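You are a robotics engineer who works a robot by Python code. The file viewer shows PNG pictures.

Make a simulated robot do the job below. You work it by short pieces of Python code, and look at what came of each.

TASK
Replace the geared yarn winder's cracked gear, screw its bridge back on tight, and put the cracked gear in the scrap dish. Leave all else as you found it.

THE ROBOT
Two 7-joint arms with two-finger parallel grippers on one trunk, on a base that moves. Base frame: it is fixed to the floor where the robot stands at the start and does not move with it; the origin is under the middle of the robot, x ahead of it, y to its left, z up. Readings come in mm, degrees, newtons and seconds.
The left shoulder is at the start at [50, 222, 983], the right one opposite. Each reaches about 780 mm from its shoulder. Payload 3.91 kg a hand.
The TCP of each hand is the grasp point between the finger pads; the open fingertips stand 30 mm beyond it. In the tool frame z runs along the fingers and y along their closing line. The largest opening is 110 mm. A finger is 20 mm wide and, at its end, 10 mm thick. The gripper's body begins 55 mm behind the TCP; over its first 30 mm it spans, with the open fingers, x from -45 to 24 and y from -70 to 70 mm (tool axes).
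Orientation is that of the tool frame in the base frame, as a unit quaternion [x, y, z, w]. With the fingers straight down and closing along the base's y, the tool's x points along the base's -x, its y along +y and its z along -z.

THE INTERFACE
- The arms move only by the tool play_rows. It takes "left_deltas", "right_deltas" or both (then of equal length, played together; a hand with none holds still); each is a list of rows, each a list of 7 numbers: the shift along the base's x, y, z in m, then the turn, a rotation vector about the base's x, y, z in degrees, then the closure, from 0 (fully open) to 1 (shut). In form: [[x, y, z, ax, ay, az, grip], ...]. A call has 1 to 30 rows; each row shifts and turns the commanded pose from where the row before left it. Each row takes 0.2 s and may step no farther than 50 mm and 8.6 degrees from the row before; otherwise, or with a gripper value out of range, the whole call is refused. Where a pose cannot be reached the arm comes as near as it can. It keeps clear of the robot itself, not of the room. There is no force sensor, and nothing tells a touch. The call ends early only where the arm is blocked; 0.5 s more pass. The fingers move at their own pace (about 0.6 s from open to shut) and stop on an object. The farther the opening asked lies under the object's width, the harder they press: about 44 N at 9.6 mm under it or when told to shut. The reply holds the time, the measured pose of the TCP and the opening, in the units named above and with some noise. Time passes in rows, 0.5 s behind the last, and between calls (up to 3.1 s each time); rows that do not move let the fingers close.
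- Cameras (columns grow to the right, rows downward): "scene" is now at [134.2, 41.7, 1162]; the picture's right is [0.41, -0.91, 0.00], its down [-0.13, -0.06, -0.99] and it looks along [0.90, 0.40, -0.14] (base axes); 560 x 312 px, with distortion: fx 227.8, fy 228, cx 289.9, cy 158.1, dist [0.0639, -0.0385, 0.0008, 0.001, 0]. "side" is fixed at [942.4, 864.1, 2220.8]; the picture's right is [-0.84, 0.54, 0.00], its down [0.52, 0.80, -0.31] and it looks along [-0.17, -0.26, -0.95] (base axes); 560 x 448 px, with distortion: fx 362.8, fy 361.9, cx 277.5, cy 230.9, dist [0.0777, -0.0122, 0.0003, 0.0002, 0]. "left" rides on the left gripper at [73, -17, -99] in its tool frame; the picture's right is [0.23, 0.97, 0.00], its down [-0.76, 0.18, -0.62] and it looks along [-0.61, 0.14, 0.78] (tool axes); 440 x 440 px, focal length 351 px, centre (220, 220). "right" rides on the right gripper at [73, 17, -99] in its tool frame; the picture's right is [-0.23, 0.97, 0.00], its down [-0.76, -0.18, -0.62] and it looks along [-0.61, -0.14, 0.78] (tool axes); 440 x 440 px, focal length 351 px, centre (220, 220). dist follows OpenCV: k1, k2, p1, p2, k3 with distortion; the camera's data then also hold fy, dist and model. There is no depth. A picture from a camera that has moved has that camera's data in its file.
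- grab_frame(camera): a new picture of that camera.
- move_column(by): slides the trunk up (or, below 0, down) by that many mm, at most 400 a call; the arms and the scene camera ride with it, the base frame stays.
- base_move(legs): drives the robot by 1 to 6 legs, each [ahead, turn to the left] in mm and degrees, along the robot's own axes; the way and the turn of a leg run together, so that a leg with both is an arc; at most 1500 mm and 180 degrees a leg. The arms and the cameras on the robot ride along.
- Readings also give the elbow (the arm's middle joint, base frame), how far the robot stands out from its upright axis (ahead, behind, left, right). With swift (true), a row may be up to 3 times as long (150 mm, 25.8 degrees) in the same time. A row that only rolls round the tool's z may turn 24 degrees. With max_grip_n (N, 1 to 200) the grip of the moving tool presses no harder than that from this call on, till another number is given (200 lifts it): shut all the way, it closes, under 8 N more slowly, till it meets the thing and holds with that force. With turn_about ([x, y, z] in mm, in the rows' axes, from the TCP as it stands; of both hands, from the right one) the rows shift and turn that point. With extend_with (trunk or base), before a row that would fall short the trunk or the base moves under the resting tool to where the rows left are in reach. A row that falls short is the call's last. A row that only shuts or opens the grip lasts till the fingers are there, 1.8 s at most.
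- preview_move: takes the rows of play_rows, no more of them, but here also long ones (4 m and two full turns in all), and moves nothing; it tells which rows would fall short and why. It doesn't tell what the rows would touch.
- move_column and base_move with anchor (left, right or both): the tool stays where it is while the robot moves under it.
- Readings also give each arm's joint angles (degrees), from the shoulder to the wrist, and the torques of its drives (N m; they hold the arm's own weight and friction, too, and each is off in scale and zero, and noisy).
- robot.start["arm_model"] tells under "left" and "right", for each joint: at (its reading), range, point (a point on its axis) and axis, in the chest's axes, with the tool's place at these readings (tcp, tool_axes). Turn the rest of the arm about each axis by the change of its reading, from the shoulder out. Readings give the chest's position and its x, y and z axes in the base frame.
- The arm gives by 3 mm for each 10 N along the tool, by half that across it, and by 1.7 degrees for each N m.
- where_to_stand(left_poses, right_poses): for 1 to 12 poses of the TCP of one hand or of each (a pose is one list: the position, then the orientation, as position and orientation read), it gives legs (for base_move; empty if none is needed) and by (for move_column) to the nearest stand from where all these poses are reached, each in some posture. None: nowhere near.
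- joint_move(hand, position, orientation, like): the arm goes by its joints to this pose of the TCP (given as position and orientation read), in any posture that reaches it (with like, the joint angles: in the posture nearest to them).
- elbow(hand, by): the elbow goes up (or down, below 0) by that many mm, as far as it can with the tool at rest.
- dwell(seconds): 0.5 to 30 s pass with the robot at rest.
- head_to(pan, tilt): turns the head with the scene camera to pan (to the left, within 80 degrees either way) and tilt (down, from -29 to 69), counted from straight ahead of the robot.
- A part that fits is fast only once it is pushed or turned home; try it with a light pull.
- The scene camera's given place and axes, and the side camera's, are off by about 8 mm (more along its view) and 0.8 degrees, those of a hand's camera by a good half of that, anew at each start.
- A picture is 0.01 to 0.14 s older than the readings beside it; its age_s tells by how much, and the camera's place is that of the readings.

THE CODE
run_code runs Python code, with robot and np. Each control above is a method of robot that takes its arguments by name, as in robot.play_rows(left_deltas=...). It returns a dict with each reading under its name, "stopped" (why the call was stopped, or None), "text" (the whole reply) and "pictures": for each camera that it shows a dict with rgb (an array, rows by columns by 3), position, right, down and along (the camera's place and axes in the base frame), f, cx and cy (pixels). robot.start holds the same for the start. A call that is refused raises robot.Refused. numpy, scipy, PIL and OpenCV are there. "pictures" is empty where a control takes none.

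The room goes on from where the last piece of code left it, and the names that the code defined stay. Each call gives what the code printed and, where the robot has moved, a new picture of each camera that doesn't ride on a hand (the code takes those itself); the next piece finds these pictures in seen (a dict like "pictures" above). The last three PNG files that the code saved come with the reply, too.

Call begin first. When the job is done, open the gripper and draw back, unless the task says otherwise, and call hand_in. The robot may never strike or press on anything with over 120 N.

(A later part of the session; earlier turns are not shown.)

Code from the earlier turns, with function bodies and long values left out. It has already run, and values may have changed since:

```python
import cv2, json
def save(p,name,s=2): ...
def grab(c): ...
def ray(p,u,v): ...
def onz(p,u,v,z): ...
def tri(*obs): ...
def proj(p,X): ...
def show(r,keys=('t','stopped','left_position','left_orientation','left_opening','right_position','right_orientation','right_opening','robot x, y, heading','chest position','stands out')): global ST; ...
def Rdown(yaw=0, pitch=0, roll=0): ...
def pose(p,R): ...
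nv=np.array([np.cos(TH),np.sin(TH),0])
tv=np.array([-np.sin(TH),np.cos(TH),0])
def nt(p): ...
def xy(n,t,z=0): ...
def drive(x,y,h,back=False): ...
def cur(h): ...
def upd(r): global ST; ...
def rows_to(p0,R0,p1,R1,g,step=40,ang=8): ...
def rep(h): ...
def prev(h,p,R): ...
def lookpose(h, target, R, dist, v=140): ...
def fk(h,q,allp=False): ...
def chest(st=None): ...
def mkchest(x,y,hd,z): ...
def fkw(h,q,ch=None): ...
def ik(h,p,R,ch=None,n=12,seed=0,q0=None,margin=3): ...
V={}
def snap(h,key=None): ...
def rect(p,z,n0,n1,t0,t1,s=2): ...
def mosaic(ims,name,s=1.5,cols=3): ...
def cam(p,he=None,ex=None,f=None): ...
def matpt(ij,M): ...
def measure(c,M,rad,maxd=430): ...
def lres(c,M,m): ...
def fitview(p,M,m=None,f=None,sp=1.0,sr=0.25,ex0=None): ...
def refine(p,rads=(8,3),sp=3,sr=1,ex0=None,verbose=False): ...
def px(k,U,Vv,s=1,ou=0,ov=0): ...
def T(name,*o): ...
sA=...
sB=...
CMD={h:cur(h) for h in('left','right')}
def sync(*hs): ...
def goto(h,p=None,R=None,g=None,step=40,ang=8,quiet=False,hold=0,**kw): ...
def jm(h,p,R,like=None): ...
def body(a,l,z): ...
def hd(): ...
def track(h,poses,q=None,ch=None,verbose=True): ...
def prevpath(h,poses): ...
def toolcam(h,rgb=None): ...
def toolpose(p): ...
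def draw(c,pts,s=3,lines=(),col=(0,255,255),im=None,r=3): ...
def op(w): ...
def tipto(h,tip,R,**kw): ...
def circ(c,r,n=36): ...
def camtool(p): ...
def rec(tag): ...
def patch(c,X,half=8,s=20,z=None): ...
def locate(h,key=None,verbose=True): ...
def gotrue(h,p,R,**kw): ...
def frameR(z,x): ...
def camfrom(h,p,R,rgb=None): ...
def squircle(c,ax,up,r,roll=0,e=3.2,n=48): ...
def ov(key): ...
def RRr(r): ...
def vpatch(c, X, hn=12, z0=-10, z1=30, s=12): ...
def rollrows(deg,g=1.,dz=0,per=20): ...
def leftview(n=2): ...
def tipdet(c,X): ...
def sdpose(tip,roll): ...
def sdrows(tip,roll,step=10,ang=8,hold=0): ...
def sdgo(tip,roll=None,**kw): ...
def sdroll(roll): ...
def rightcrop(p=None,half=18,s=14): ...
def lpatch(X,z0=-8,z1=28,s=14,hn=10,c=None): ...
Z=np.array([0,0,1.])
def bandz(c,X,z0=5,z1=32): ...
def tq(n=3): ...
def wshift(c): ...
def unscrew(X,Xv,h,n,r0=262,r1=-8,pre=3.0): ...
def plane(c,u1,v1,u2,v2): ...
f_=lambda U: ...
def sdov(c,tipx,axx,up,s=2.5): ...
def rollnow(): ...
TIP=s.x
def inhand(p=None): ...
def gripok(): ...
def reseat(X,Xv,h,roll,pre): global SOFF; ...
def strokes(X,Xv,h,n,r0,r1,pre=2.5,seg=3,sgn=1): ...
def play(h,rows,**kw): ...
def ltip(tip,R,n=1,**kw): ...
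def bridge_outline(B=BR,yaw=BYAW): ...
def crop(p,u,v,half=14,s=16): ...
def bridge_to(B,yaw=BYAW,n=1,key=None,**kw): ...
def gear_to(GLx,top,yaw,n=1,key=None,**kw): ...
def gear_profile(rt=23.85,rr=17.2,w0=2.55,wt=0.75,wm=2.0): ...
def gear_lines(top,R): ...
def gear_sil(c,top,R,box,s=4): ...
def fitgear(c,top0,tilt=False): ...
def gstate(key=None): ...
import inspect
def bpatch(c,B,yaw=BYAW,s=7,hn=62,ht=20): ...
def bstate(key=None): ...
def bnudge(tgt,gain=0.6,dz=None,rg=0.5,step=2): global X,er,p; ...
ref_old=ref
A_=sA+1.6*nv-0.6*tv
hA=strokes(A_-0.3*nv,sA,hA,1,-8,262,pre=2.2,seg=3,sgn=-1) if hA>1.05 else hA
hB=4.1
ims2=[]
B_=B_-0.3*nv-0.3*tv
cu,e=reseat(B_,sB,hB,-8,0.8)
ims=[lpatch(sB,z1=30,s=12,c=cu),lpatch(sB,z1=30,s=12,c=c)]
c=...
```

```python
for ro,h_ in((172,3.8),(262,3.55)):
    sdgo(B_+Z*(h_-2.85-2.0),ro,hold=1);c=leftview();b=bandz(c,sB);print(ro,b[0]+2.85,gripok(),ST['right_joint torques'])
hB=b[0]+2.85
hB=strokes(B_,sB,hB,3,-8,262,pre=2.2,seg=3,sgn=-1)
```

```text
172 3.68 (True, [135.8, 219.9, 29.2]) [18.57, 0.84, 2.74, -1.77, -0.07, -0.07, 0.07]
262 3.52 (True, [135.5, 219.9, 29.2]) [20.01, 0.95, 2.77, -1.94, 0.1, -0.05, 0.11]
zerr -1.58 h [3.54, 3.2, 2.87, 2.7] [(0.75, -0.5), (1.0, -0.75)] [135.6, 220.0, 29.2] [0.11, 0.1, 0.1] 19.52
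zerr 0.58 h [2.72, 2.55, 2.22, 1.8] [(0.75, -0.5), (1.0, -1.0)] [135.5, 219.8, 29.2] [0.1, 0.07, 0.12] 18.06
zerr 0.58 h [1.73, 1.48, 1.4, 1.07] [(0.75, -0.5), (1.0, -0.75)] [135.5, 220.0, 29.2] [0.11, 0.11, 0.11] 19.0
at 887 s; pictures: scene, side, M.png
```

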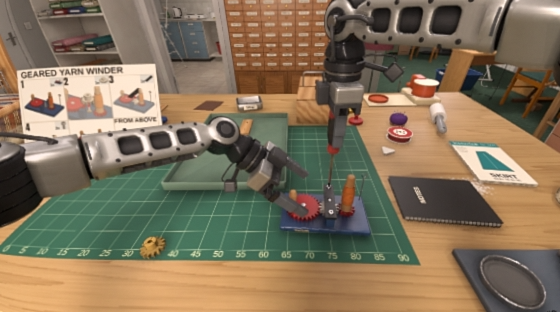

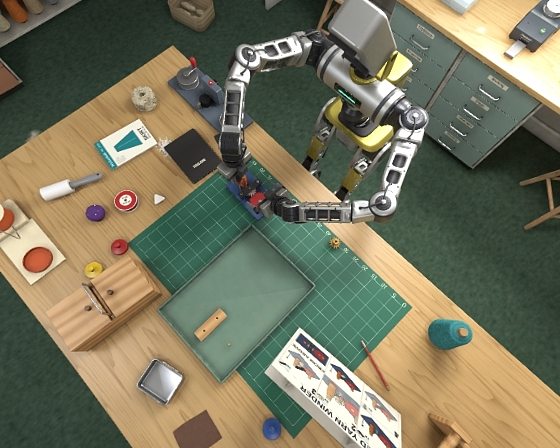

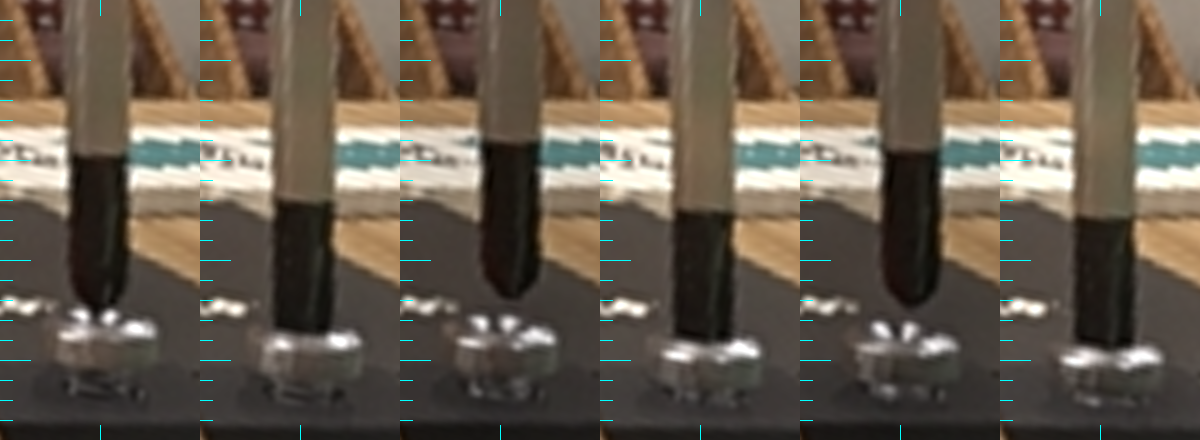

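```python
hB=strokes(B_,sB,1.1,1,-8,262,pre=2.2,seg=3,sgn=-1)
def tq7(n=3):
    v=[]
    for _ in range(n):
        r=robot.grab_frame(camera='right')
        if 'right_position' in r: upd(r)
        v.append(ST['right_joint torques'][6])
    return round(float(np.mean(v)),3)
def tighten(X,Xv,h,r0,r1,d=10,pre=3.5,lim=0.22):
    ro=r0;out=[]
    while ro<r1:
        ro=min(ro+d,r1);sdgo(X+Z*(h-2.85-pre),ro,hold=0);t7=ST['right_joint torques'][6]
        c=leftview(1);b=bandz(c,Xv);w=wshift(c);ok,v=gripok()
        lag=(cur('right')[1]*CMD['right'][1].inv()).as_rotvec(degrees=True)[2]
        print(ro,'h',round(b[0]+2.85,2),'t7',t7,ST['right_joint torques'][6],'t1',ST['right_joint torques'][0],'lag',round(lag,2),w,v)
        out.append(lpatch(Xv,z0=-6,z1=20,s=10,hn=8,c=c))
        if not ok or t7>lim or max(abs(np.array(w)-W0s).ravel())>1.3 or b[0]+2.85>h+0.9: print('stop');break
    n=len(out);out+=[np.zeros_like(out[0])]*((-n)%8)
    save(np.vstack([np.hstack(out[i:i+8]) for i in range(0,len(out),8)]),'M',1)
    return ro
W0s=np.array([(0.75,-0.5),(1.0,-0.75)])
print(hB)
```

```text
zerr -0.08 h [1.03, 0.87, 0.62, 0.37] [(0.75, -0.5), (1.0, -0.75)] [135.5, 219.9, 29.2] [0.1, 0.12, 0.08] 18.13
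0.37
at 902 s; pictures: scene, side, M.png
```

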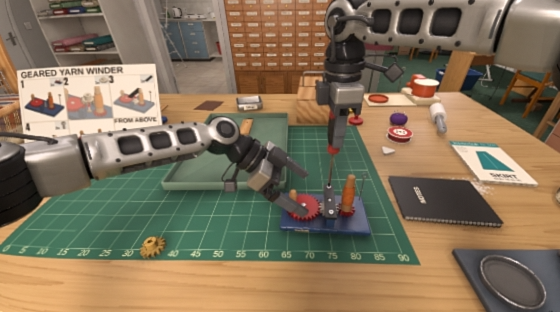

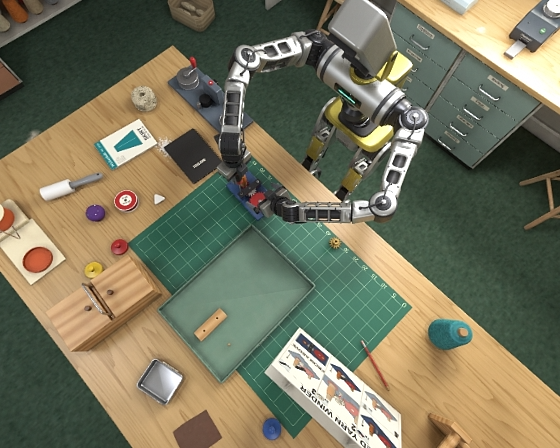

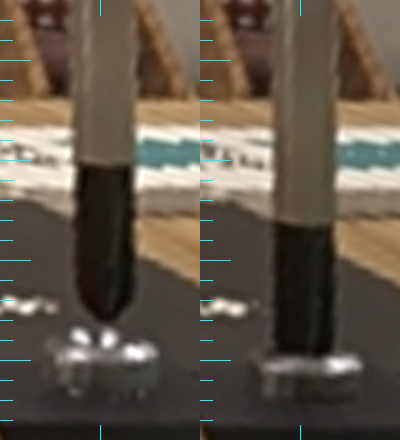

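```python
cu,e=reseat(B_,sB,0.35,-8,3.0);print(e,bandz(leftview(),sB))
ro=tighten(B_,sB,0.2,-8,200,d=10,pre=3.5,lim=0.19)
```

```text
-0.5 (np.float64(-2.5), np.float64(-0.4))
2 h 0.35 t7 0.09 0.09 t1 17.17 lag -0.16 [(1.25, -0.25), (1.25, -0.5)] [135.8, 219.7, 29.2]
12 h 0.18 t7 0.11 0.11 t1 17.59 lag -0.01 [(1.0, -0.5), (1.0, -0.75)] [135.8, 219.7, 29.2]
22 h 0.1 t7 0.1 0.1 t1 17.37 lag -0.14 [(1.0, -0.5), (1.0, -0.75)] [135.8, 219.7, 29.2]
32 h 0.18 t7 0.11 0.11 t1 19.17 lag -0.24 [(0.75, -0.5), (0.75, -0.75)] [135.9, 219.8, 29.2]
42 h -0.07 t7 0.06 0.06 t1 17.68 lag -0.08 [(1.0, -0.75), (1.25, -0.75)] [135.8, 219.7, 29.2]
52 h 0.1 t7 0.11 0.11 t1 19.51 lag -0.31 [(1.0, -0.25), (1.0, -0.5)] [135.8, 219.8, 29.2]
62 h -0.23 t7 0.12 0.12 t1 18.14 lag -0.26 [(1.25, -0.75), (1.25, -1.0)] [135.9, 219.8, 29.2]
72 h -0.15 t7 0.11 0.11 t1 17.68 lag 0.24 [(1.0, -0.5), (1.0, -1.0)] [135.8, 219.9, 29.2]
82 h -0.15 t7 0.12 0.12 t1 17.24 lag -0.22 [(1.0, -0.75), (1.0, -1.0)] [135.6, 219.9, 29.2]
92 h 0.02 t7 0.11 0.11 t1 18.68 lag -0.32 [(0.75, -0.5), (0.75, -0.75)] [135.6, 219.8, 29.2]
102 h -0.32 t7 0.1 0.1 t1 17.68 lag 0.11 [(1.0, -0.75), (1.0, -1.0)] [135.7, 219.8, 29.2]
112 h -0.15 t7 0.14 0.14 t1 19.32 lag 0.1 [(0.75, -0.5), (0.75, -0.75)] [135.7, 219.7, 29.2]
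122 h -0.15 t7 0.08 0.08 t1 18.43 lag -0.08 [(0.75, -0.5), (1.0, -0.75)] [135.7, 219.7, 29.2]
132 h -0.15 t7 0.18 0.18 t1 19.0 lag 0.05 [(0.75, -0.5), (1.0, -0.75)] [135.6, 219.7, 29.2]
142 h -0.23 t7 0.23 0.23 t1 17.88 lag 0.05 [(1.0, -0.5), (1.25, -0.75)] [135.7, 219.7, 29.2]
stop
at 921 s; pictures: scene, side, M.png
```

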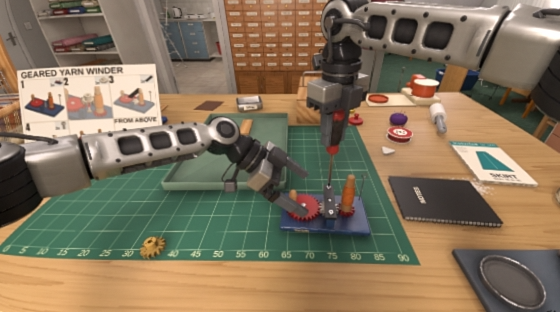

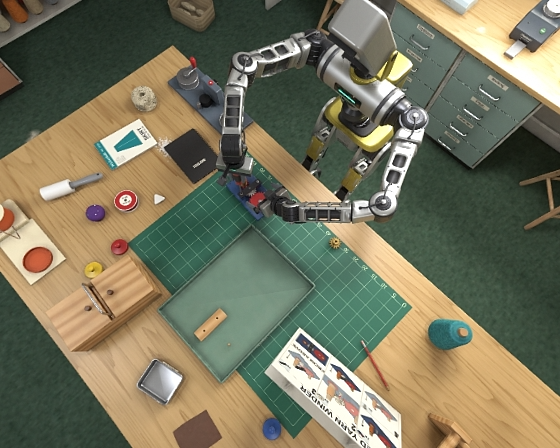

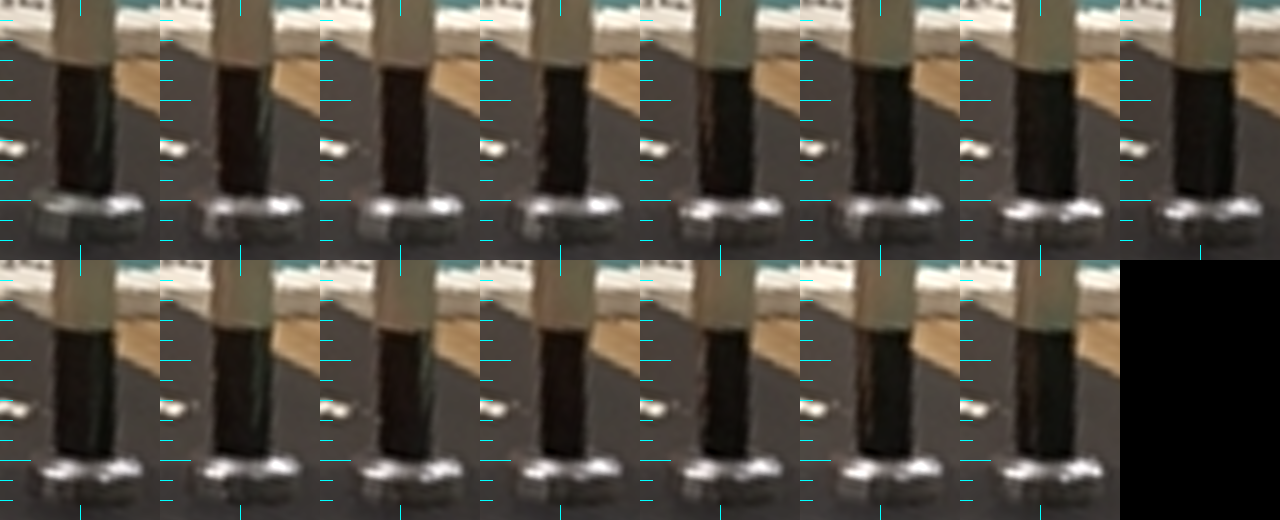

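```python
print(list(V.keys()))
Cc=xy(940,920,1010)
best=[]
for k,p_ in V.items():
    try:
        c=cam(p_) if 'hand' in p_ else p_
        d=Cc-np.array(c['position']);
        if d@np.array(c['along'])>0.75*np.linalg.norm(d): best.append((np.linalg.norm(d).round(),k))
    except Exception as ex: pass
print(sorted(best))
if best:
    save(V[sorted(best)[0][1]]['rgb'],'L',2)
s_=robot.grab_frame(camera='side')['pictures']['side']['rgb'];save(np.rot90(s_[320:448,255:420],2).copy(),'M',6)
```

```text
['a', 'r0', 'r1', 'r2', 'r3', 'r4', 'r5', 's0', 's1', 's2', 's3', 's4', 'l0', 'l1', 'l2', 'l3', 'l4', 'l5', 'l6', 'l7', 'l8', 'l9', 't0', 't1', 't2', 't3', 't4', 't5', 't6', 't7', 'u0', 'u1', 'u2', 't8', 't9', 't10', 'b0', 'b1', 'm0', 'm1', 'm2', 'm3', 'm4', 'm5', 'm6', 'h0', 'h1', 'h2', 'h3', 'h4', 'h5', 'h6', 'h7', 'c0', 'o0', 'x0', 'x1', 'x2', 'x3', 'x4', 'x5', 'x6', 'g0', 'g1', 'g2', 'g3', 'g4', 'g5', 'g6', 'k0', 'k1', 'k2', 'k3', 'k4', 'oldin', 'k5', 'n0', 'n1', 'n2', 'n3', 'n4', 'n5', 'n6', 'n7', 'n8', 'q0', 'q1', 'q2', 'q3', 'L', 'Lg', 'Bg', 'Bs']
[(np.float64(710.0), 'h6'), (np.float64(711.0), 'h4'), (np.float64(712.0), 'h5'), (np.float64(729.0), 'h3'), (np.float64(777.0), 'h2'), (np.float64(827.0), 'h1'), (np.float64(992.0), 'q3')]
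at 921 s; pictures: L.png, M.png
```

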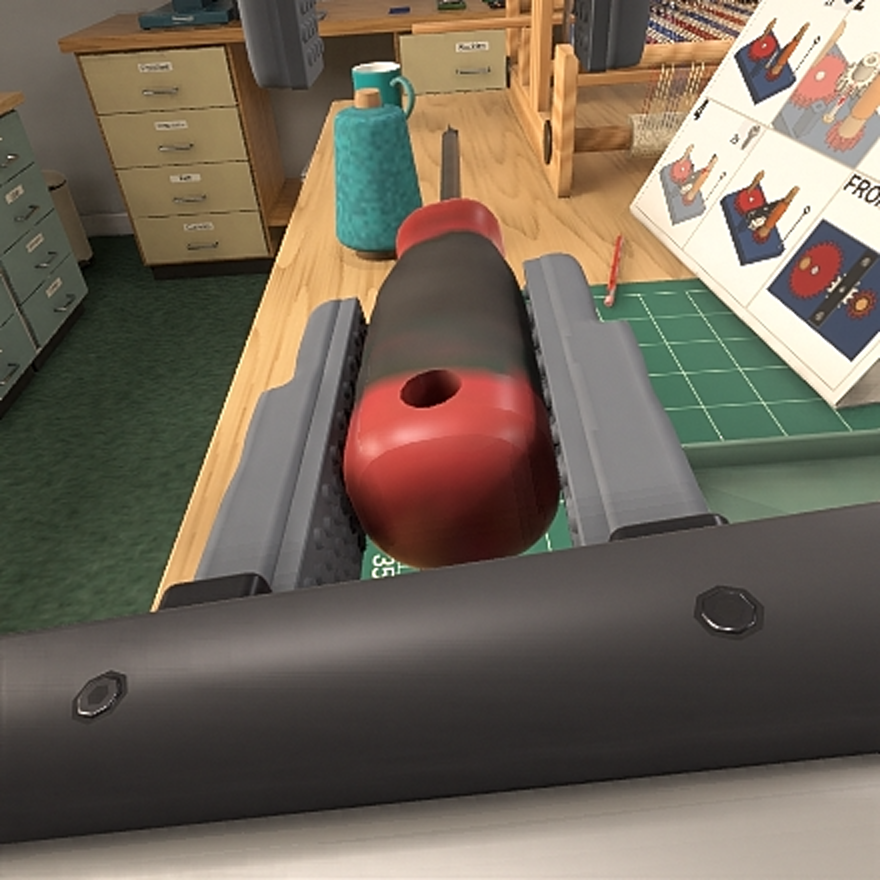

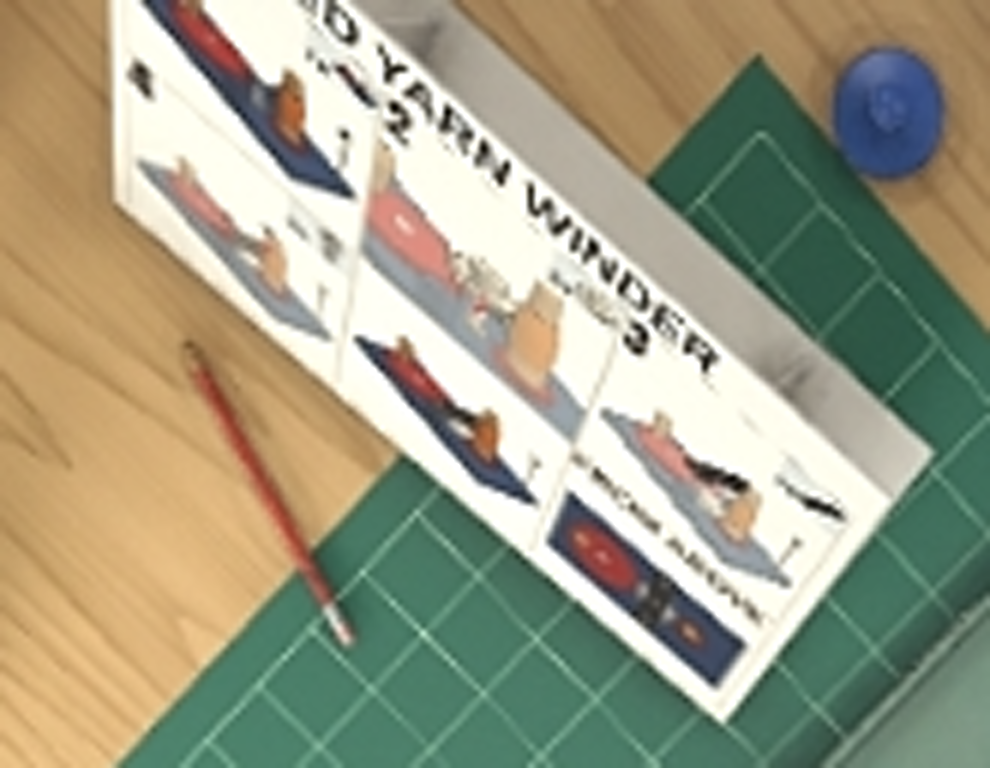

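```python
sdgo(B_+Z*(-0.1-2.85-4.5),step=1,hold=1);print(gripok(),ST['right_joint torques'])
ro=tighten(B_,sB,-0.1,142,190,d=4,pre=4.5,lim=0.39)
```

```text
(True, [135.7, 219.8, 29.2]) [15.84, 0.74, 2.39, -1.34, -0.13, -0.39, 0.08]
146 h -0.23 t7 0.24 0.24 t1 16.73 lag 0.09 [(1.25, -0.5), (1.25, -1.0)] [135.7, 219.8, 29.2]
150 h -0.32 t7 0.24 0.24 t1 16.95 lag 0.28 [(1.25, -0.5), (1.25, -1.0)] [135.7, 219.8, 29.2]
154 h -0.4 t7 0.26 0.26 t1 16.55 lag 0.08 [(1.25, -0.75), (1.5, -1.0)] [135.8, 219.8, 29.2]
158 h -0.57 t7 0.21 0.21 t1 15.94 lag 0.02 [(0.75, -1.0), (1.0, -1.25)] [135.8, 219.8, 29.2]
162 h -0.23 t7 0.27 0.27 t1 16.96 lag 0.24 [(1.25, -0.5), (1.0, -1.0)] [135.8, 219.8, 29.2]
166 h -0.23 t7 0.25 0.25 t1 16.49 lag 0.15 [(1.25, -0.5), (1.25, -1.0)] [135.8, 219.8, 29.2]
170 h -0.32 t7 0.26 0.26 t1 16.82 lag 0.53 [(1.25, -0.75), (1.5, -1.0)] [135.7, 219.8, 29.2]
174 h -0.32 t7 0.3 0.3 t1 16.62 lag 0.25 [(1.25, -0.75), (1.25, -1.0)] [135.7, 219.8, 29.2]
178 h -0.23 t7 0.29 0.29 t1 16.9 lag 0.55 [(1.0, -0.75), (1.25, -1.0)] [135.7, 219.8, 29.2]
182 h -0.32 t7 0.33 0.33 t1 17.0 lag 0.31 [(1.25, -0.75), (1.5, -1.0)] [135.7, 219.8, 29.2]
186 h -0.32 t7 0.34 0.34 t1 16.92 lag 0.29 [(1.25, -0.75), (1.25, -1.0)] [135.7, 219.8, 29.2]
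190 h -0.07 t7 0.35 0.35 t1 18.42 lag 0.4 [(0.75, -0.5), (1.0, -0.75)] [135.7, 219.8, 29.2]
at 929 s; pictures: scene, side, M.png
```

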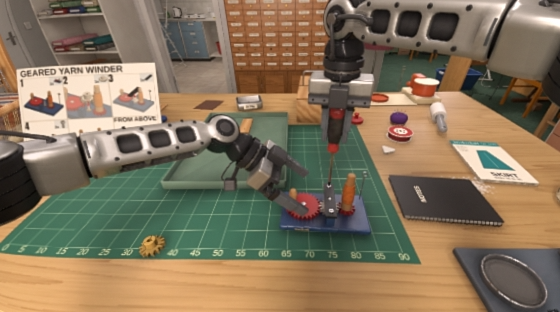

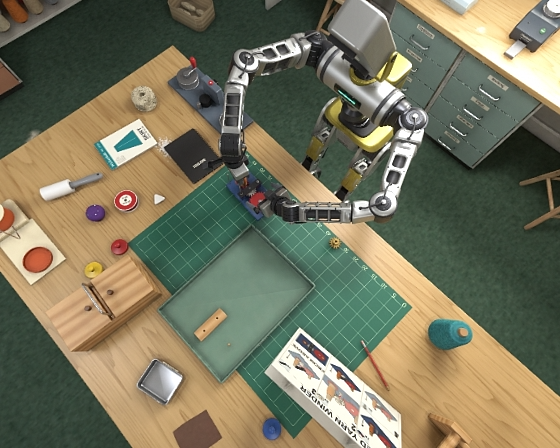

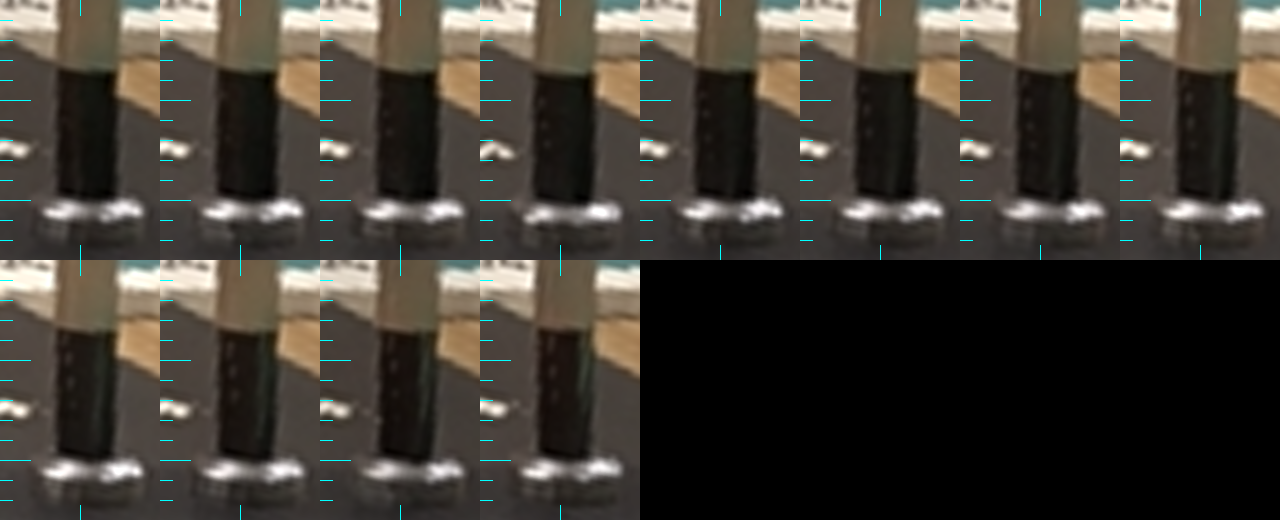

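```python
W0s=np.array([(1.0,-0.6),(1.2,-0.9)])
ro=tighten(B_,sB,-0.1,190,238,d=3,pre=4.5,lim=0.55)
```

```text
193 h -0.23 t7 0.35 0.35 t1 18.06 lag 0.19 [(0.75, -0.75), (1.0, -1.0)] [135.8, 219.8, 29.2]
196 h -0.15 t7 0.36 0.36 t1 17.98 lag 0.66 [(0.75, -0.5), (1.0, -0.75)] [135.8, 219.8, 29.1]
199 h -0.32 t7 0.32 0.32 t1 18.34 lag 0.67 [(1.0, -0.75), (1.25, -1.0)] [135.7, 219.8, 29.1]
202 h -0.23 t7 0.35 0.35 t1 18.36 lag 0.9 [(1.0, -0.5), (1.0, -1.0)] [135.7, 219.8, 29.1]
205 h -0.23 t7 0.39 0.39 t1 18.37 lag 0.67 [(1.0, -0.75), (1.25, -1.0)] [135.7, 219.7, 29.1]
208 h -0.23 t7 0.37 0.37 t1 18.25 lag 0.89 [(1.0, -0.75), (1.0, -1.0)] [135.7, 219.8, 29.1]
211 h -0.23 t7 0.35 0.35 t1 15.73 lag 0.27 [(1.25, -0.5), (1.25, -1.0)] [135.7, 219.8, 29.1]
214 h -0.23 t7 0.4 0.4 t1 16.8 lag 0.71 [(1.25, -0.5), (1.25, -1.0)] [135.7, 219.7, 29.1]
217 h -0.15 t7 0.4 0.4 t1 17.9 lag 0.87 [(1.0, -0.5), (1.25, -1.0)] [135.7, 219.8, 29.1]
220 h -0.23 t7 0.35 0.35 t1 15.69 lag 0.42 [(1.0, -0.5), (1.0, -1.0)] [135.7, 219.7, 29.1]
223 h -0.32 t7 0.42 0.42 t1 16.51 lag 0.81 [(1.0, -0.75), (1.25, -1.0)] [135.8, 219.6, 29.1]
226 h -0.32 t7 0.43 0.43 t1 16.26 lag 0.55 [(1.25, -0.75), (1.25, -1.0)] [135.7, 219.7, 29.1]
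229 h -0.23 t7 0.45 0.45 t1 16.5 lag 0.76 [(0.75, -0.75), (1.0, -1.0)] [135.7, 219.8, 29.1]
232 h -0.4 t7 0.41 0.41 t1 16.35 lag 0.67 [(1.25, -0.75), (1.25, -1.0)] [135.7, 219.7, 29.1]
235 h -0.23 t7 0.45 0.45 t1 16.96 lag 0.74 [(1.25, -0.75), (1.25, -1.0)] [135.7, 219.8, 29.1]
238 h -0.23 t7 0.46 0.46 t1 16.23 lag 0.71 [(1.25, -0.75), (1.25, -1.0)] [135.8, 219.7, 29.1]
at 937 s; pictures: scene, side, M.png
```

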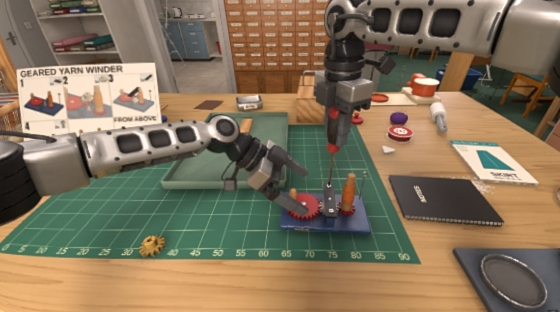

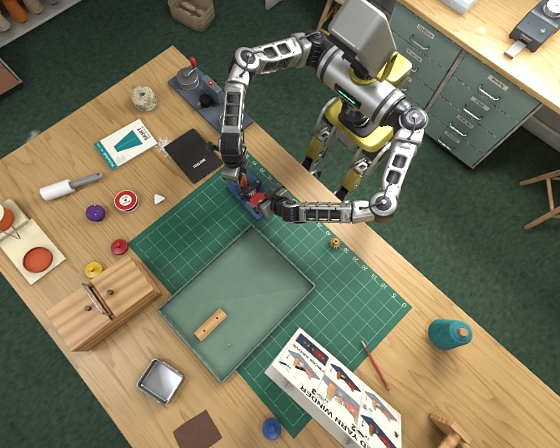

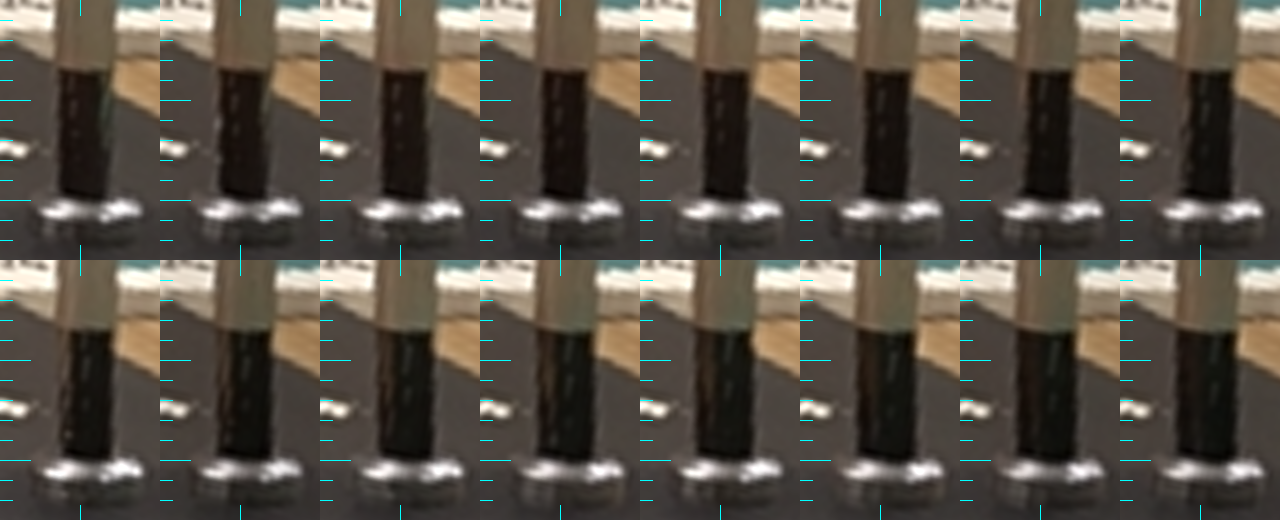

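```python
ims=[];ims2=[]
def headviews(Xv):
    c=leftview(4);im=vpatch(c,Xv,8,-6,6,28)
    pr=snap('right');a,Ra=cur('right')
    return im,pr
def rtop(pr,half=9,s=25):
    # view of the head from the right camera, turned to the table's axes
    tc=toolcam('right');R=CMD['right'][1]
    a=np.arange(half,-half,-1/s);N,Tt=np.meshgrid(a,a,indexing='ij')
    P=np.array(TIP)+R.inv().apply((N[...,None]*nv+Tt[...,None]*tv+Z*2.85).reshape(-1,3)).reshape(N.shape+(3,))
    uv=proj(tc,P).astype(np.float32);return cv2.remap(np.ascontiguousarray(pr['rgb']),uv[...,0],uv[...,1],cv2.INTER_CUBIC)
for ro in(238,250,262):
    if ro!=238: sdgo(B_+Z*(-0.1-2.85-4.5),ro,ang=3)
    print(ro,ST['right_joint torques'],gripok())
    im,pr=headviews(sB);ims.append(im);ims2.append(rtop(pr)[:448,:448])
save(np.vstack([np.hstack(ims),np.hstack(ims2)]),'M',1)
```

```text
238 [16.23, 1.07, 1.73, -1.99, -0.03, -0.22, 0.46] (True, [135.7, 219.7, 29.1])
250 [16.93, 0.66, 1.88, -1.95, 0.06, -0.26, 0.42] (True, [135.7, 219.7, 29.1])
262 [16.41, 1.98, 1.39, -1.46, 0.05, -0.09, 0.5] (True, [135.5, 219.8, 29.1])
at 940 s; pictures: scene, side, M.png
```

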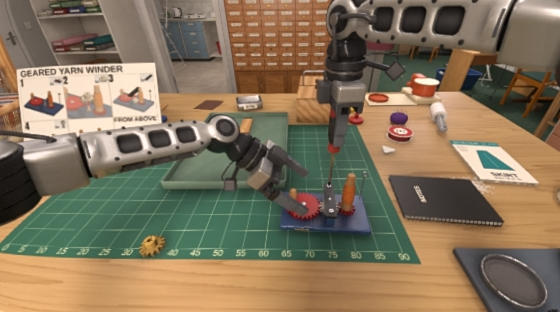

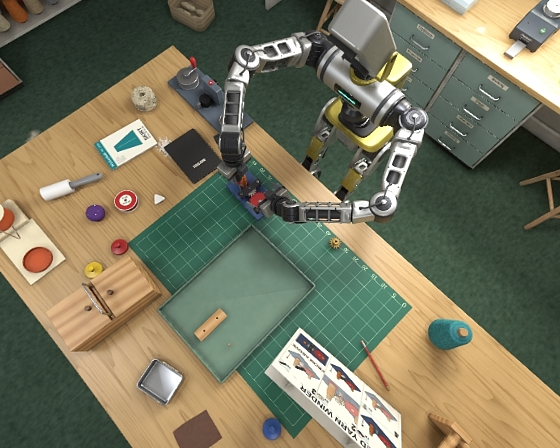

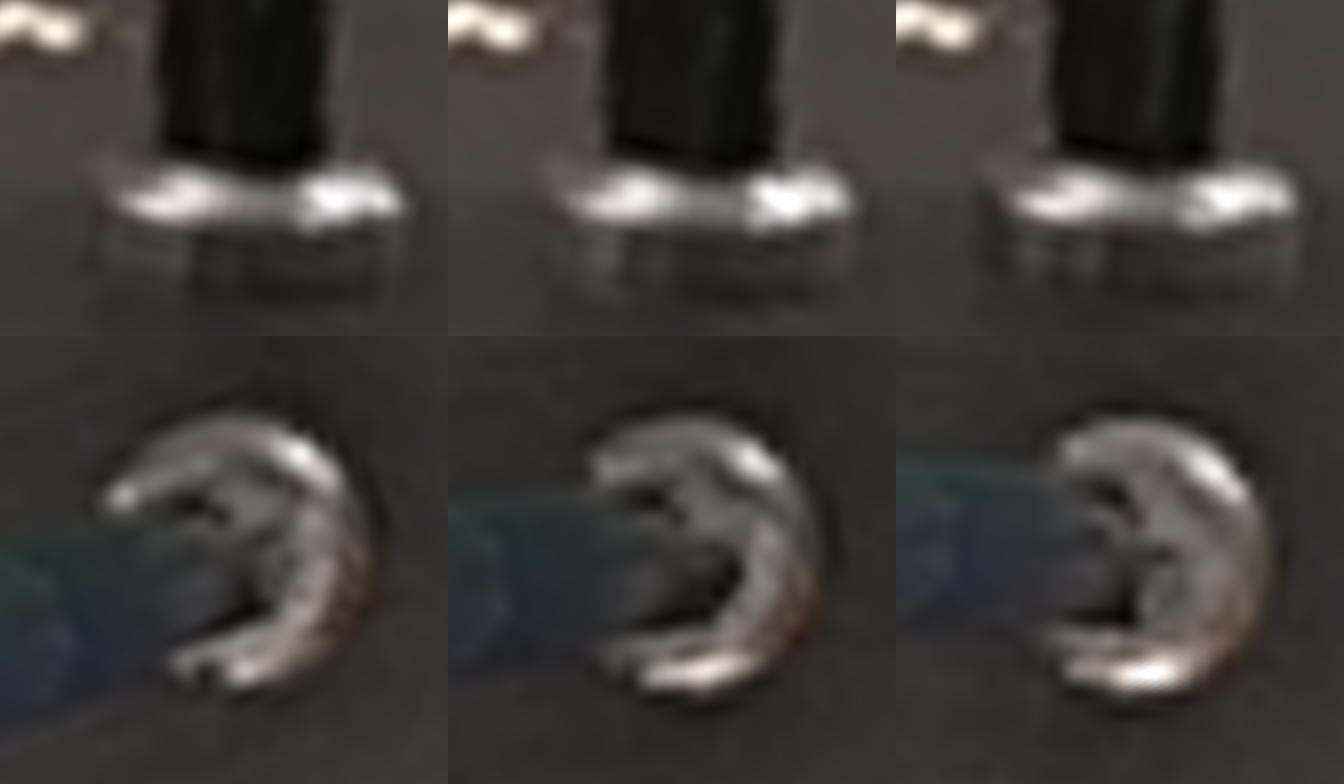

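```python
for ro in(258,252,244,232):
    sdgo(B_+Z*(-0.1-2.85-4.5),ro,ang=3)
    lag=(cur('right')[1]*CMD['right'][1].inv()).as_rotvec(degrees=True)[2]
    print(ro,ST['right_joint torques'],round(lag,2),gripok())
    if ST['right_joint torques'][6]<-0.2: break
```

```text
258 [15.64, 1.98, 2.11, -1.4, -0.19, -0.23, 0.02] -0.46 (True, [135.6, 219.9, 29.1])
252 [16.2, 0.7, 2.48, -1.52, -0.08, -0.2, 0.04] -0.27 (True, [135.7, 219.8, 29.1])
244 [16.68, 0.69, 2.45, -1.31, -0.27, -0.57, -0.27] -0.87 (True, [135.7, 219.8, 29.1])
at 942 s; pictures: scene, side
```

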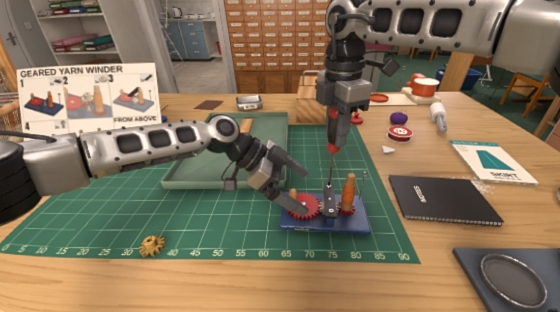

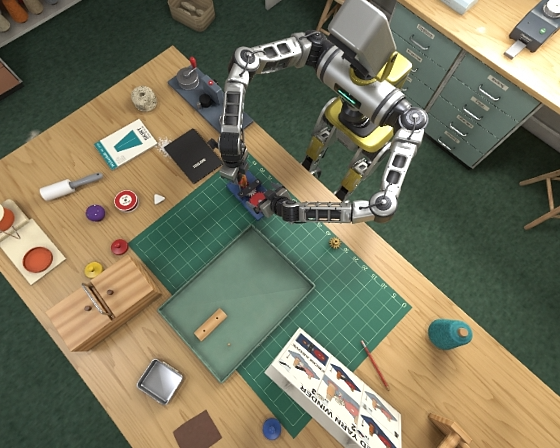

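```python
print(tq)
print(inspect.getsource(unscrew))
ro=tighten(B_,sB,-0.1,244,266,d=4,pre=4.5,lim=0.6)
print(ST['right_joint angles'])
```

```text
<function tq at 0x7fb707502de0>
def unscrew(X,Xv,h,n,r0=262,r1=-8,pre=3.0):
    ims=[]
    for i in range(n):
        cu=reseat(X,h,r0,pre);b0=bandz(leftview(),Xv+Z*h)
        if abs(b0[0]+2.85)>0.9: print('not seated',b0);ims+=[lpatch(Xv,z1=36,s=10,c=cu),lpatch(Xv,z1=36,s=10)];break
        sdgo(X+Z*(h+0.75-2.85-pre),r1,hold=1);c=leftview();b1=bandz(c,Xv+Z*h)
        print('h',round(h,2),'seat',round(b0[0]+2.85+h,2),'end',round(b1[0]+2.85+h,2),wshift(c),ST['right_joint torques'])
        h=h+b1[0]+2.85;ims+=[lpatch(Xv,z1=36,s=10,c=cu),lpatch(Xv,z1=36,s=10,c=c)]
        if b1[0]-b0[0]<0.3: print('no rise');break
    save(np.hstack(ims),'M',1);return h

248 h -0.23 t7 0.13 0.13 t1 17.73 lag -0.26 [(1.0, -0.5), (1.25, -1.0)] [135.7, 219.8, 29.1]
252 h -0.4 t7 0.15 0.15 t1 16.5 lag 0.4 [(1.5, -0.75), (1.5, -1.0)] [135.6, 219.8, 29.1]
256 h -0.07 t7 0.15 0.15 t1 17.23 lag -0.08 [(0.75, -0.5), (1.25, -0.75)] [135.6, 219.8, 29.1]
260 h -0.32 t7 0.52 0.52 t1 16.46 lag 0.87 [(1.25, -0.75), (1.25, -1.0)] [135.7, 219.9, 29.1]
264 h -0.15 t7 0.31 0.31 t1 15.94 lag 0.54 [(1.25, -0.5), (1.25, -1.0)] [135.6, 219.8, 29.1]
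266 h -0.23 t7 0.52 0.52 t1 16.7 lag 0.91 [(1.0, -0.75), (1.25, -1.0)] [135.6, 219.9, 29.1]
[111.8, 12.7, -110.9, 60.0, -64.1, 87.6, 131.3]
at 946 s; pictures: scene, side, M.png
```

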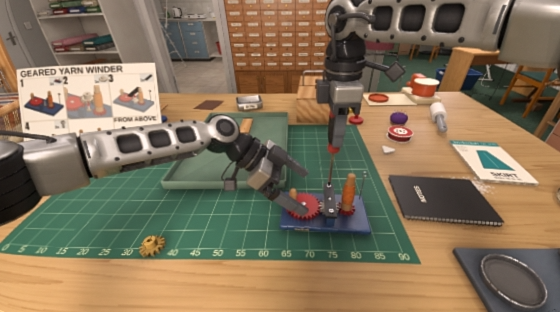

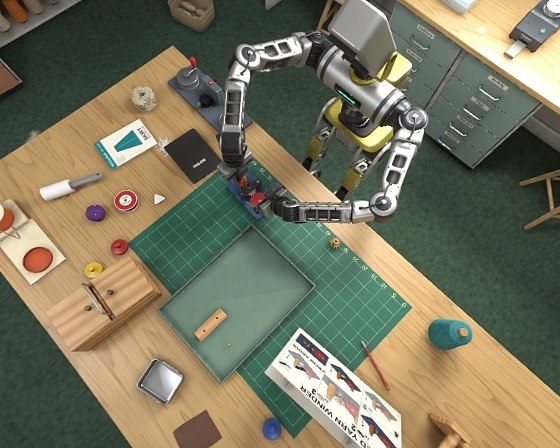

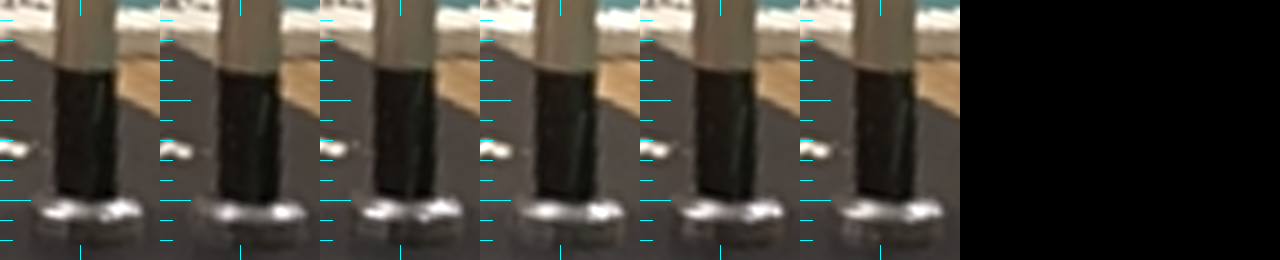

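```python
sdgo(B_+Z*(-0.1-2.85-4.5),261,ang=3);print(ST['right_joint torques'])
sdgo(B_+Z*(8),step=2,hold=1);print(gripok())
sdgo(B_+Z*30,step=8)
sdgo(A_+Z*30,step=12)
A_=sA+1.2*nv-0.6*tv
cu,e=reseat(A_,sA,0.4,-8,1.5);c=leftview();print(e,bandz(c,sA),gripok(),ST['right_joint torques'])
save(np.hstack([lpatch(sA,z1=30,s=12,c=cu),lpatch(sA,z1=30,s=12,c=c),lpatch(sB,z1=30,s=12,c=c),lpatch(sB,z1=30,s=12,c=ref_old)]),'M',1)
```

```text
[17.93, 1.7, 2.54, -1.4, -0.11, -0.16, 0.03]
(True, [135.6, 219.8, 29.1])
-0.33000000000000007 (np.float64(-2.17), np.float64(0.9)) (True, [136.1, 219.7, 29.2]) [18.84, 1.44, 4.45, -1.1, -0.32, 0.33, 0.1]
at 959 s; pictures: scene, side, M.png
```

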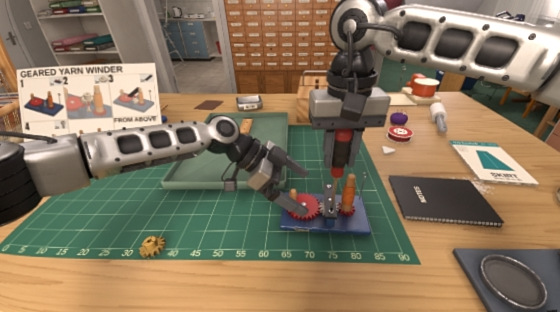

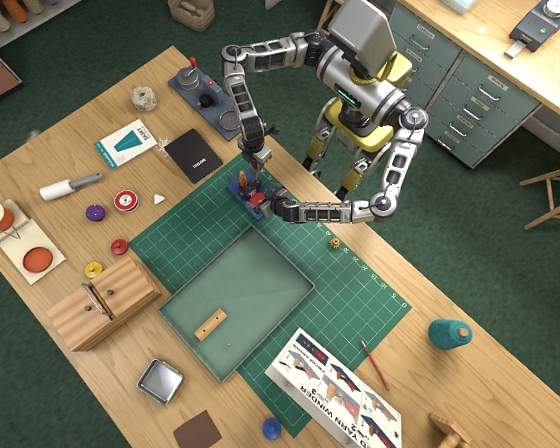

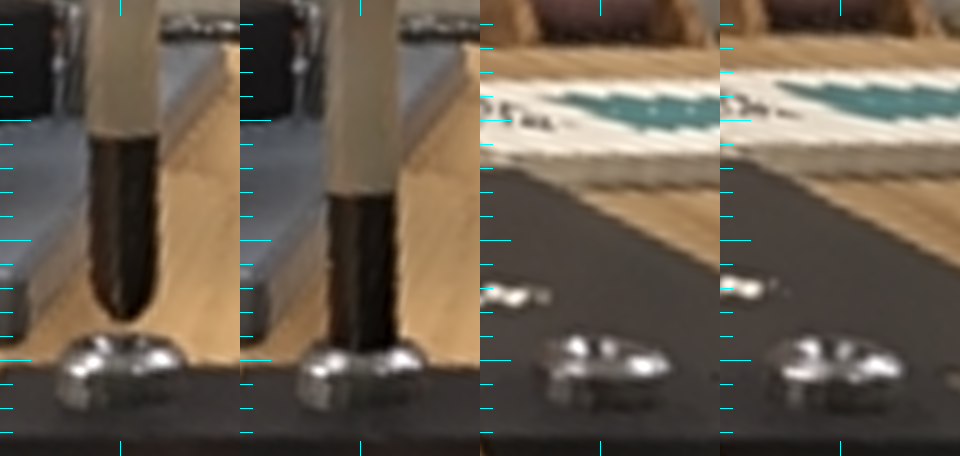

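```python
ro=tighten(A_,sA,0.3,-8,262,d=10,pre=3.5,lim=0.19)
```

```text
2 h 0.43 t7 0.11 0.11 t1 16.66 lag -0.16 [(1.0, -0.25), (1.0, -0.5)] [136.1, 219.7, 29.2]
12 h 0.43 t7 0.12 0.12 t1 15.48 lag 0.1 [(0.75, -0.25), (1.0, -0.5)] [136.1, 219.6, 29.1]
22 h 0.18 t7 0.13 0.13 t1 15.27 lag -0.25 [(0.75, -0.5), (1.0, -0.75)] [136.1, 219.7, 29.2]
32 h 0.02 t7 0.11 0.11 t1 15.84 lag -0.37 [(1.0, -0.5), (1.25, -0.75)] [136.0, 219.8, 29.2]
42 h 0.02 t7 0.1 0.1 t1 15.9 lag -0.08 [(1.0, -0.5), (1.0, -1.0)] [136.0, 219.8, 29.2]
52 h 0.02 t7 0.11 0.11 t1 15.76 lag -0.31 [(0.75, -0.5), (1.0, -1.0)] [135.9, 219.6, 29.2]
62 h 0.02 t7 0.11 0.11 t1 17.0 lag -0.16 [(0.75, -0.5), (1.0, -0.75)] [135.8, 219.6, 29.2]
72 h 0.02 t7 0.11 0.11 t1 17.24 lag -0.42 [(0.5, -0.5), (0.75, -0.75)] [135.8, 219.6, 29.2]
82 h 0.02 t7 0.12 0.12 t1 15.9 lag 0.01 [(0.75, -0.5), (1.0, -0.75)] [135.7, 219.8, 29.2]
92 h -0.07 t7 0.12 0.12 t1 16.83 lag -0.16 [(0.75, -0.5), (1.0, -0.75)] [135.8, 219.9, 29.2]
102 h -0.07 t7 0.11 0.11 t1 18.0 lag -0.46 [(0.5, -0.5), (0.75, -0.75)] [135.8, 219.8, 29.2]
112 h -0.07 t7 0.12 0.12 t1 17.07 lag 0.03 [(0.75, -0.5), (1.0, -0.75)] [135.8, 219.6, 29.2]
122 h -0.07 t7 0.15 0.15 t1 17.04 lag -0.08 [(0.75, -0.5), (1.0, -0.75)] [135.8, 219.7, 29.2]
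132 h -0.07 t7 0.17 0.17 t1 15.62 lag -0.05 [(1.0, -0.25), (1.0, -0.75)] [135.7, 219.9, 29.2]
142 h -0.15 t7 0.18 0.18 t1 15.74 lag 0.16 [(0.75, -0.5), (1.25, -1.0)] [135.7, 219.8, 29.2]
152 h -0.07 t7 0.2 0.2 t1 17.01 lag 0.11 [(0.5, -0.5), (1.0, -0.75)] [135.8, 219.9, 29.2]
stop
at 971 s; pictures: scene, side, M.png
```

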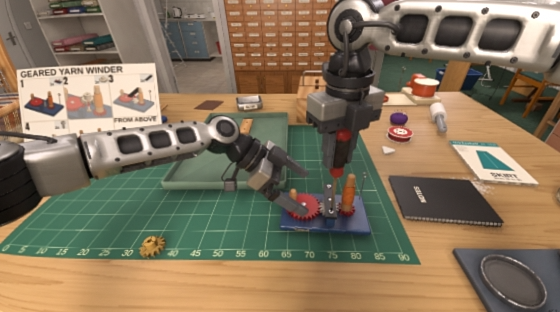

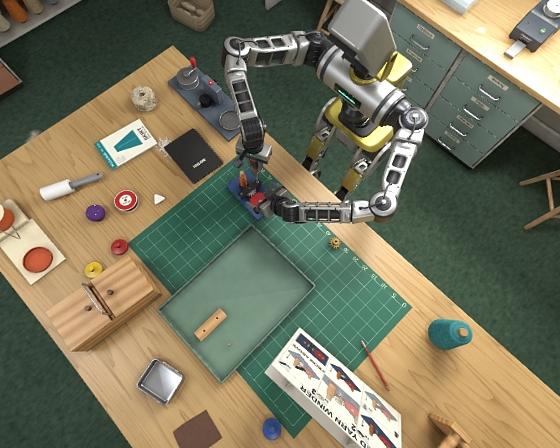

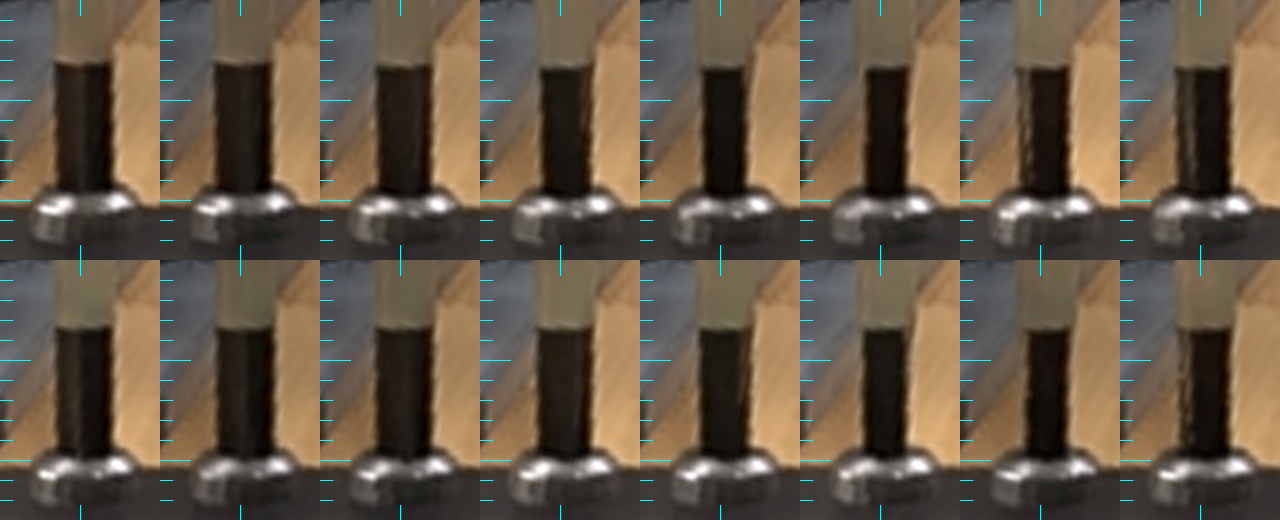

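```python
sdgo(A_+Z*(-0.1-2.85-4.5),step=1,hold=1)
ro=tighten(A_,sA,-0.1,152,270,d=8,pre=4.5,lim=0.5);print(ST['right_joint angles'])
```

```text
160 h -0.15 t7 0.22 0.22 t1 14.79 lag 0.02 [(1.25, -0.5), (1.25, -0.75)] [135.8, 219.8, 29.2]
168 h -0.15 t7 0.23 0.23 t1 15.53 lag -0.08 [(1.0, -0.5), (1.25, -0.75)] [135.8, 219.8, 29.2]
176 h -0.15 t7 0.2 0.2 t1 14.64 lag 0.29 [(0.75, -0.75), (1.0, -1.0)] [135.8, 219.8, 29.2]
184 h -0.07 t7 0.28 0.28 t1 16.0 lag 0.36 [(0.75, -0.5), (1.0, -0.75)] [135.8, 219.8, 29.2]
192 h -0.32 t7 0.29 0.29 t1 14.94 lag 0.1 [(1.25, -0.75), (1.25, -1.0)] [135.7, 219.9, 29.2]
200 h -0.23 t7 0.34 0.34 t1 14.75 lag 0.18 [(1.25, -0.5), (1.25, -0.75)] [135.7, 219.8, 29.2]
208 h -0.15 t7 0.32 0.32 t1 14.83 lag 0.55 [(0.75, -0.5), (1.0, -1.0)] [135.8, 219.8, 29.2]
216 h -0.32 t7 0.38 0.38 t1 14.44 lag 0.46 [(1.0, -0.75), (1.0, -1.0)] [135.7, 219.9, 29.2]
224 h -0.23 t7 0.32 0.32 t1 13.81 lag 0.47 [(1.25, -0.5), (1.5, -1.0)] [135.8, 219.8, 29.2]
232 h -0.32 t7 0.41 0.41 t1 14.19 lag 0.57 [(1.0, -0.75), (1.25, -1.0)] [135.8, 219.8, 29.2]
240 h -0.32 t7 0.4 0.4 t1 14.09 lag 0.56 [(1.25, -0.75), (1.25, -1.0)] [135.8, 219.8, 29.2]
248 h -0.15 t7 0.45 0.45 t1 14.16 lag 0.51 [(1.0, -0.75), (1.0, -1.0)] [135.7, 219.9, 29.2]
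256 h -0.23 t7 0.48 0.48 t1 14.36 lag 0.43 [(1.0, -0.75), (1.25, -1.0)] [135.8, 219.8, 29.2]
264 h -0.23 t7 0.5 0.5 t1 14.39 lag 0.79 [(1.25, -0.75), (1.25, -1.0)] [135.9, 219.6, 29.2]
270 h -0.32 t7 0.54 0.54 t1 14.22 lag 0.92 [(1.25, -0.75), (1.5, -1.0)] [135.9, 219.6, 29.1]
stop
[116.5, 22.3, -108.7, 86.0, -64.9, 84.4, 150.9]
at 980 s; pictures: scene, side, M.png
```

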